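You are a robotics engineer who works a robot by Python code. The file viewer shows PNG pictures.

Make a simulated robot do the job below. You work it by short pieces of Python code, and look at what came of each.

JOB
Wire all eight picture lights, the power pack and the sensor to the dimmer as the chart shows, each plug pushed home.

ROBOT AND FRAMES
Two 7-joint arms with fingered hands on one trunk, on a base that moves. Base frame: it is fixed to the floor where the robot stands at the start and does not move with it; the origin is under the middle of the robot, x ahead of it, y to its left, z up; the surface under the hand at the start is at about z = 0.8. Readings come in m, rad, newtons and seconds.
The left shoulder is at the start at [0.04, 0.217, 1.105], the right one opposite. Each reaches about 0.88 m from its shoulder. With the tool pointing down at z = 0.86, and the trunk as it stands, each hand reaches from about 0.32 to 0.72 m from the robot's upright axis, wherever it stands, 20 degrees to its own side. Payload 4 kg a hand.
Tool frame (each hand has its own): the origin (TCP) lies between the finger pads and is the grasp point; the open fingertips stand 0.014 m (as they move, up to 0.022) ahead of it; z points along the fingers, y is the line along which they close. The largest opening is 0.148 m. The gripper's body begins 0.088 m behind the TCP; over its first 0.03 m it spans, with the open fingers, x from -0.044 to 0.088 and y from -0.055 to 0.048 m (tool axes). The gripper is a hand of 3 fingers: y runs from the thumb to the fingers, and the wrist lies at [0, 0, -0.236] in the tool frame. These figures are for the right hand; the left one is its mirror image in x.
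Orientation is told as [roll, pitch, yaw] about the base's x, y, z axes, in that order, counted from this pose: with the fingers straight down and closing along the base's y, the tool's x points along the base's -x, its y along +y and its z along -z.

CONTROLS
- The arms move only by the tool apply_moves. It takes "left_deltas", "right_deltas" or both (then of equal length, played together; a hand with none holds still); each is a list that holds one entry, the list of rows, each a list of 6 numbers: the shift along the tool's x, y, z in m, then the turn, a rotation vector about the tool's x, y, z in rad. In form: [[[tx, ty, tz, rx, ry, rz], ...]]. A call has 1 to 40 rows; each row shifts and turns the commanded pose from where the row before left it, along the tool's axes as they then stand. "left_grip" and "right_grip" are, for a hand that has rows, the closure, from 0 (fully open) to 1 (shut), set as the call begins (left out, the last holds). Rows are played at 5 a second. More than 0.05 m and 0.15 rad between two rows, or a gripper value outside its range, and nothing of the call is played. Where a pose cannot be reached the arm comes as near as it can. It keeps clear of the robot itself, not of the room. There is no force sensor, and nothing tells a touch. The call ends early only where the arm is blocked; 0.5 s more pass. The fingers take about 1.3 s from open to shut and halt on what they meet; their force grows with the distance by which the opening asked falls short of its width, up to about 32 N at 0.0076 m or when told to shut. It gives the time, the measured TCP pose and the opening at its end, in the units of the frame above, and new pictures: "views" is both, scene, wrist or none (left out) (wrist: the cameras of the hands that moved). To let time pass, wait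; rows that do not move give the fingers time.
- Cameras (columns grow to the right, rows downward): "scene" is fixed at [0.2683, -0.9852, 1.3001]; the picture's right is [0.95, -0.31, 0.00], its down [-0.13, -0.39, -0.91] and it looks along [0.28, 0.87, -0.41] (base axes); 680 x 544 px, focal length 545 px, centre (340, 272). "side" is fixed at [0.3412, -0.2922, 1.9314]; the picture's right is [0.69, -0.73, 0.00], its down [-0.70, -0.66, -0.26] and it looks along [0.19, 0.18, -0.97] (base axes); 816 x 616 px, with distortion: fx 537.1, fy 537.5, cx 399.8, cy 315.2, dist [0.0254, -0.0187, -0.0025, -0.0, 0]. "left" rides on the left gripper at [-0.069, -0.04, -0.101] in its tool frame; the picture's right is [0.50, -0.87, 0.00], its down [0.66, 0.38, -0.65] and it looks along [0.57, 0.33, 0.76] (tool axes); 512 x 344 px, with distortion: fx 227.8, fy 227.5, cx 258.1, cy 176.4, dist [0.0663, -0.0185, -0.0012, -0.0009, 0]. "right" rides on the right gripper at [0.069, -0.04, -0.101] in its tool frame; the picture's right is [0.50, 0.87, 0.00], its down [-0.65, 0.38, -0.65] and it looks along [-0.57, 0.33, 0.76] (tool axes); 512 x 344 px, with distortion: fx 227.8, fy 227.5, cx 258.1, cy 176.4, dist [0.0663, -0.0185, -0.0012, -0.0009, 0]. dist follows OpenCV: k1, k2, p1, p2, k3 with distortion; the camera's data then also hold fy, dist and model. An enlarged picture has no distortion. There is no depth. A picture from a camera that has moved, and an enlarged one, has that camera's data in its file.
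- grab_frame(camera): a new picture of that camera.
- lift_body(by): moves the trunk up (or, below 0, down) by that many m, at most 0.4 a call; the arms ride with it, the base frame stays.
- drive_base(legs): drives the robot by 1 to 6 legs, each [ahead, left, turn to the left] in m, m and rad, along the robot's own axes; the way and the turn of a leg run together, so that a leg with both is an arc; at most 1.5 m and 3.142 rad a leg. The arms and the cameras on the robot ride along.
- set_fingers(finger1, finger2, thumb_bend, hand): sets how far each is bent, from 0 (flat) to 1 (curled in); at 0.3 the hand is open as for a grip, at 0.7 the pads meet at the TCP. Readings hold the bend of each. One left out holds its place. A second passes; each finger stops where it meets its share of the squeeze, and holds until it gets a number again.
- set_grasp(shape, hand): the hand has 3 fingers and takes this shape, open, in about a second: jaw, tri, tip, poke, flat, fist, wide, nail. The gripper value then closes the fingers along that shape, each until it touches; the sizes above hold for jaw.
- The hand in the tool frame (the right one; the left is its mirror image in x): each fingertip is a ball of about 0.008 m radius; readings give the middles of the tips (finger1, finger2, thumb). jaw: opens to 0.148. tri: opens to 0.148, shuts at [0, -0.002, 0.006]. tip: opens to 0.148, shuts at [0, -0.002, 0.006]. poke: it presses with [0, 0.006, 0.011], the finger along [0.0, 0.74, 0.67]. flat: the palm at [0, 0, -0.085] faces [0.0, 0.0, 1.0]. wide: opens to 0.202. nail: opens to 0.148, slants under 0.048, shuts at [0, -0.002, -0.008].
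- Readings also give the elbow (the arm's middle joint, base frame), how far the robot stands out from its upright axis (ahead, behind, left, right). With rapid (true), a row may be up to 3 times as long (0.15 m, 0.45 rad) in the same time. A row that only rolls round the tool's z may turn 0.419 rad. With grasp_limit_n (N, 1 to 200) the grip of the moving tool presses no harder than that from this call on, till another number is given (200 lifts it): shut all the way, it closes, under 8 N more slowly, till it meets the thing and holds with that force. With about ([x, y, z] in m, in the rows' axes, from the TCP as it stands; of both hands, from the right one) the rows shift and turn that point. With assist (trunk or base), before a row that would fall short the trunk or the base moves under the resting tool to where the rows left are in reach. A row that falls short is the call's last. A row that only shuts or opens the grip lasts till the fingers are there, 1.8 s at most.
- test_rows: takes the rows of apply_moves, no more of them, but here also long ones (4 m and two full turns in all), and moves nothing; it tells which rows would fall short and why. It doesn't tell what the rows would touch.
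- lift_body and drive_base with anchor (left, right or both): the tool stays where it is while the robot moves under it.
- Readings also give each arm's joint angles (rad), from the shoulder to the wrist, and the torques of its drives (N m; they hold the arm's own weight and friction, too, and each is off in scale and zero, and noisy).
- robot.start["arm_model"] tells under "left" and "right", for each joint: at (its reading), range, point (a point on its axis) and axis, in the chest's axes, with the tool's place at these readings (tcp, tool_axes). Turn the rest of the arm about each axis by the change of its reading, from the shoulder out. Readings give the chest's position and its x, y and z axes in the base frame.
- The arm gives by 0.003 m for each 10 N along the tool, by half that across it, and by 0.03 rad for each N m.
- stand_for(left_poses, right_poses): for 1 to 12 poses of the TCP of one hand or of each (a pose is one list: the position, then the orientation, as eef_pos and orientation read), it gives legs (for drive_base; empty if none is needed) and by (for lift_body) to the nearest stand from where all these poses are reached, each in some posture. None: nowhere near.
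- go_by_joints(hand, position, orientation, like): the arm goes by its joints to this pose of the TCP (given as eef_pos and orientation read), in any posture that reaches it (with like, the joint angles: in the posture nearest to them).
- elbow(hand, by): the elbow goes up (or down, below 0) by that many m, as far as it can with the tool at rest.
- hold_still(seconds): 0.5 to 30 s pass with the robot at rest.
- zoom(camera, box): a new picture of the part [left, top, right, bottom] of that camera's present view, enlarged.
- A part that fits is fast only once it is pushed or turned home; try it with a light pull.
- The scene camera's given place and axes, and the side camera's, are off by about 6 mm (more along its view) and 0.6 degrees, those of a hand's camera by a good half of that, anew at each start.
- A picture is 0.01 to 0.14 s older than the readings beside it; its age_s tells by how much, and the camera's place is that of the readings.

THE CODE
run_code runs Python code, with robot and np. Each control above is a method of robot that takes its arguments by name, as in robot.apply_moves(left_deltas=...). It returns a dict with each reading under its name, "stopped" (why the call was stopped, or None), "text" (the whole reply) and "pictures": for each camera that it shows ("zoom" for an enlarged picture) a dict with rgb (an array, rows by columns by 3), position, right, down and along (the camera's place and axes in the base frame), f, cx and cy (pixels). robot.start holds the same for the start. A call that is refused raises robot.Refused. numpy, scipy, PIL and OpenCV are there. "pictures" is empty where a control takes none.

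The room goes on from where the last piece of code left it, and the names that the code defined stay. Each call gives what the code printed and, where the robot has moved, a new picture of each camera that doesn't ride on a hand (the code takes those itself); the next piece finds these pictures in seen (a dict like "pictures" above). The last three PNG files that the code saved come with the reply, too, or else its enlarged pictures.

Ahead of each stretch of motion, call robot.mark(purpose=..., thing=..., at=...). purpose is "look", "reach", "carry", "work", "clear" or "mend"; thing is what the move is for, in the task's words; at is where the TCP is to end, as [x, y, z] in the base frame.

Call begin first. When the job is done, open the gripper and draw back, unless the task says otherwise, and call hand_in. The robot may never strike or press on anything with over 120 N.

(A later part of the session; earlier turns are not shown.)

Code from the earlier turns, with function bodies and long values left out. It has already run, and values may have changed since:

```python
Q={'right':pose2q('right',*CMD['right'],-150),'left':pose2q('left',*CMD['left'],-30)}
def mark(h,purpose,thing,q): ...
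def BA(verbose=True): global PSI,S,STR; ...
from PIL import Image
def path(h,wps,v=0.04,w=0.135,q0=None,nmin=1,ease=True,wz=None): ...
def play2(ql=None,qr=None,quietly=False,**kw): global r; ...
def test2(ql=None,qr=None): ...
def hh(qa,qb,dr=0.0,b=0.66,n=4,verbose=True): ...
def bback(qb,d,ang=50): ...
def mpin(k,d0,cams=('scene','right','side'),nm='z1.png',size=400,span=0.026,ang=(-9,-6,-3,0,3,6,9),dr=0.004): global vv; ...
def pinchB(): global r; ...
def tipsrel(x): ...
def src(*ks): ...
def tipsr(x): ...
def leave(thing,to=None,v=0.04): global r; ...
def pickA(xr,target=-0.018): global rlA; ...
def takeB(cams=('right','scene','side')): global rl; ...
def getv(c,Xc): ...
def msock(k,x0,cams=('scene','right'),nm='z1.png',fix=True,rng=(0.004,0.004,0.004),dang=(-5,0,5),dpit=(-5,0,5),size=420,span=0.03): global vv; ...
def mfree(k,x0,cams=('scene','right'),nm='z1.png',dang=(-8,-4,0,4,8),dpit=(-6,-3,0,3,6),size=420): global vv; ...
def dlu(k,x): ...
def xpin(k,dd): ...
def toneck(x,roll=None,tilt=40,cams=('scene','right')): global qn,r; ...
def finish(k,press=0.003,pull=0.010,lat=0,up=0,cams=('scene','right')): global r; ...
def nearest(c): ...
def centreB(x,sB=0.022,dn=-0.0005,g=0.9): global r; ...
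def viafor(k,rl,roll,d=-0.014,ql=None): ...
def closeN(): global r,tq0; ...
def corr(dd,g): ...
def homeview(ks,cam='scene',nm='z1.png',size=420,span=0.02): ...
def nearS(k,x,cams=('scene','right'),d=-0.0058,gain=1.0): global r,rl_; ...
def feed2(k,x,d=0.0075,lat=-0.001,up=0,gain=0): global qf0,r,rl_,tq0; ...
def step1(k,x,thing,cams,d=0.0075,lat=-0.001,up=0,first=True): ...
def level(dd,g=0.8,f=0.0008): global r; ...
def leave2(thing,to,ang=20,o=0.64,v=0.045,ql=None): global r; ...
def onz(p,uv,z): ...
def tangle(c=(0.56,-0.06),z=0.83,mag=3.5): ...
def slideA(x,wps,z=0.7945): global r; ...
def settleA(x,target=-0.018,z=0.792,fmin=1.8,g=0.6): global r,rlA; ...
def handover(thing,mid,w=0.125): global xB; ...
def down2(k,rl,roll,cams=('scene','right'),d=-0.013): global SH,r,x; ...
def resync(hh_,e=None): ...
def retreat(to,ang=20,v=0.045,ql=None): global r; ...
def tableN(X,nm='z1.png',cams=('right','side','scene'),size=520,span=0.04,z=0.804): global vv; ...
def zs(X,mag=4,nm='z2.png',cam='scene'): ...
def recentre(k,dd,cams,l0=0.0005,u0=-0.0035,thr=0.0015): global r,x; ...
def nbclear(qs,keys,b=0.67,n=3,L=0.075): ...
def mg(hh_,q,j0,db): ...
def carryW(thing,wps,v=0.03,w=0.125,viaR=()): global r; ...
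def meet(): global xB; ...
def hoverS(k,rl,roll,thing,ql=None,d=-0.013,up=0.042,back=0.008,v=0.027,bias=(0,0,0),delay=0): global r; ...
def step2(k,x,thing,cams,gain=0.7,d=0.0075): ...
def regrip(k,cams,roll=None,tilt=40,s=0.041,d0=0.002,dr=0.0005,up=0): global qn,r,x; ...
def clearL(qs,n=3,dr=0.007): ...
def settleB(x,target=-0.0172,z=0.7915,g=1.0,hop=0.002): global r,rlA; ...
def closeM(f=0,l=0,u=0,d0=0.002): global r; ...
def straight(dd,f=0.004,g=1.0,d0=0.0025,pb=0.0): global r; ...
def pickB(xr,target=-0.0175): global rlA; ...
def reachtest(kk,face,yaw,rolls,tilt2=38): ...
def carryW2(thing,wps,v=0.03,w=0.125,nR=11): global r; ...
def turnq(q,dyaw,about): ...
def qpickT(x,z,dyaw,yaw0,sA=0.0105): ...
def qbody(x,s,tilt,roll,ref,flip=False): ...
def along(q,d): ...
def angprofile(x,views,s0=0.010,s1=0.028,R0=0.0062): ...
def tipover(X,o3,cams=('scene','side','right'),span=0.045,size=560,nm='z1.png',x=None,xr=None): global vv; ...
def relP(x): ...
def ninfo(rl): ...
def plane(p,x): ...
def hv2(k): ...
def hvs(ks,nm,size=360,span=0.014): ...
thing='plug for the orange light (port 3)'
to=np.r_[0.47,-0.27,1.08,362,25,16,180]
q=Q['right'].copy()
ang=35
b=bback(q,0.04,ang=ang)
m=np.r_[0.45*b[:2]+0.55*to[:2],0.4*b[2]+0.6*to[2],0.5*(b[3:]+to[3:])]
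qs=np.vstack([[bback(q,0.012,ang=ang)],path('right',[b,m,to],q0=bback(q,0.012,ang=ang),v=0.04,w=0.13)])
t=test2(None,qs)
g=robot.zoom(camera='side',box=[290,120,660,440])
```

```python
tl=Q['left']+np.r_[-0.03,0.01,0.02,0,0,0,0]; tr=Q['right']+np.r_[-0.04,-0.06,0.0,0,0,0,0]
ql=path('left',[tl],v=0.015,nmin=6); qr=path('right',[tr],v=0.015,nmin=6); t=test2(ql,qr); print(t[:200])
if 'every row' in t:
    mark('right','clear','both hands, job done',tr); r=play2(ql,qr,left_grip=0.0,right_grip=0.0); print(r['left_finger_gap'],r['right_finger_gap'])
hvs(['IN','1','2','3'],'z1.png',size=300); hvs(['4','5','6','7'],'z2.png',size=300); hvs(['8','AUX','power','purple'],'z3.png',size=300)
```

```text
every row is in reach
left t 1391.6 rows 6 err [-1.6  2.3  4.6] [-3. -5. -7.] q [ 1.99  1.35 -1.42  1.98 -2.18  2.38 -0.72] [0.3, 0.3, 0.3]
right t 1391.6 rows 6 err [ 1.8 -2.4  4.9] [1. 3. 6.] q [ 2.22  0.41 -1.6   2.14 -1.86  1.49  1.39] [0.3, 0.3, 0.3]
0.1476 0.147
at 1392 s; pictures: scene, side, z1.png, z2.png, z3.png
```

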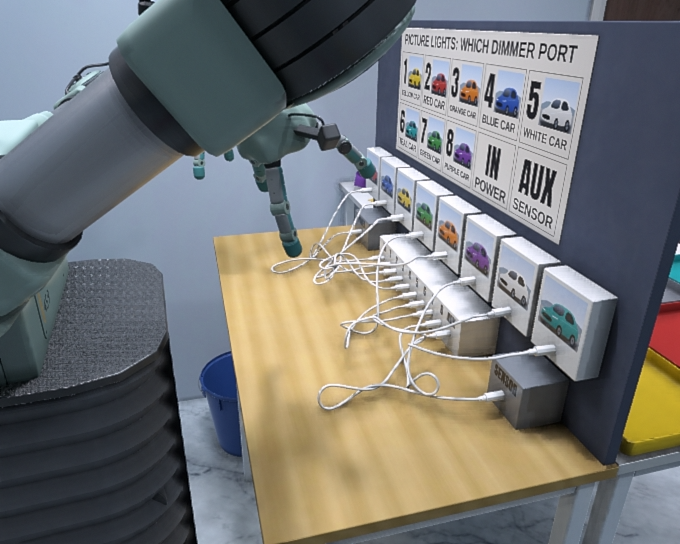

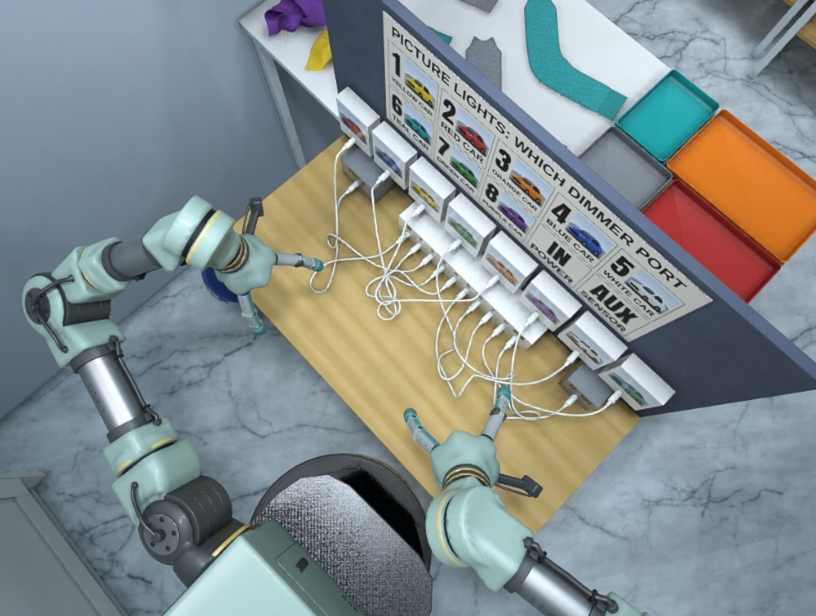

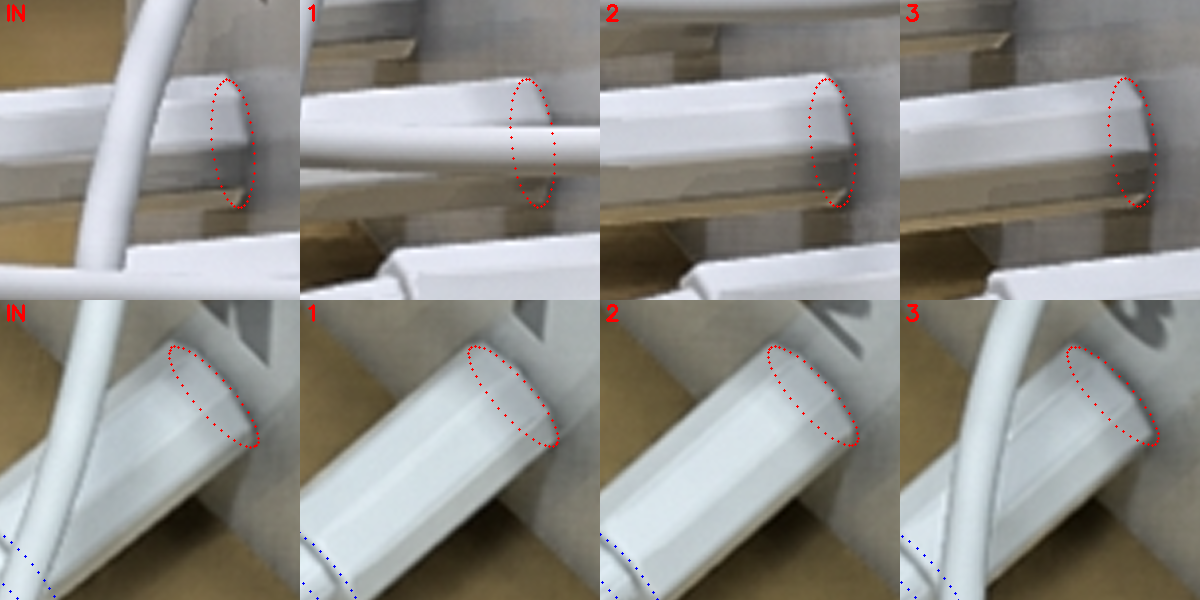

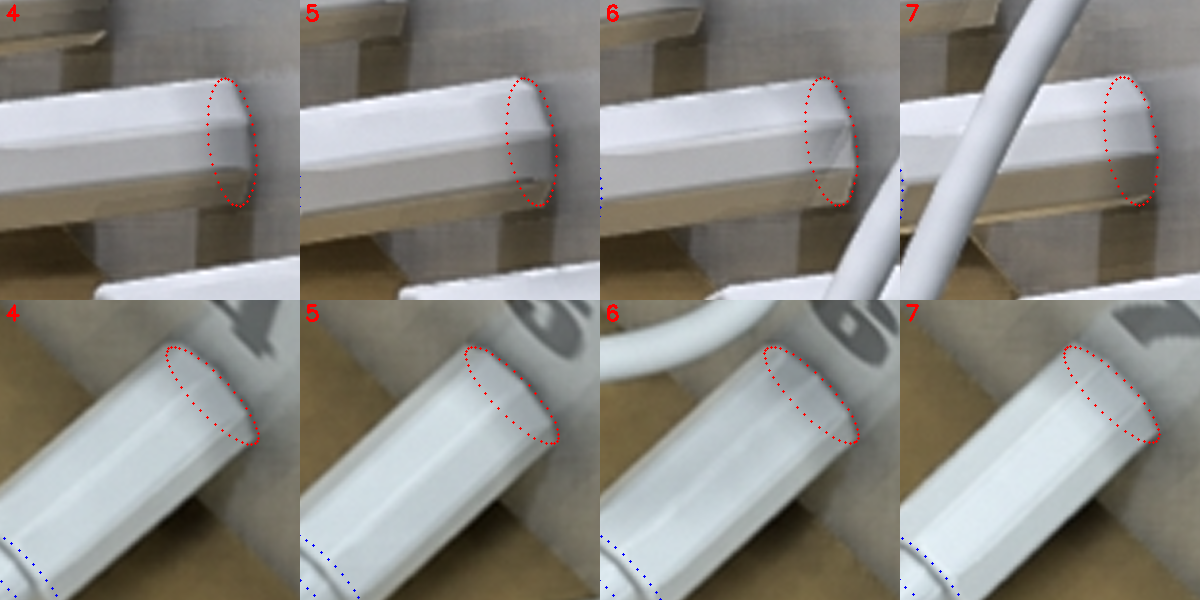

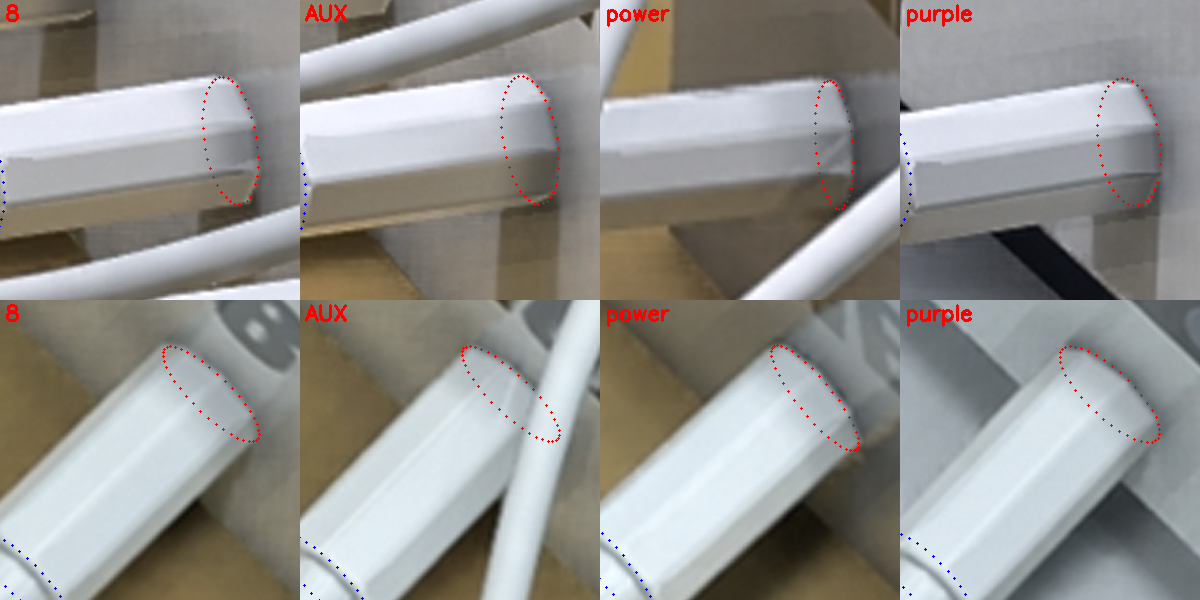

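Request:
hand_in()

```text
Handed in.
```

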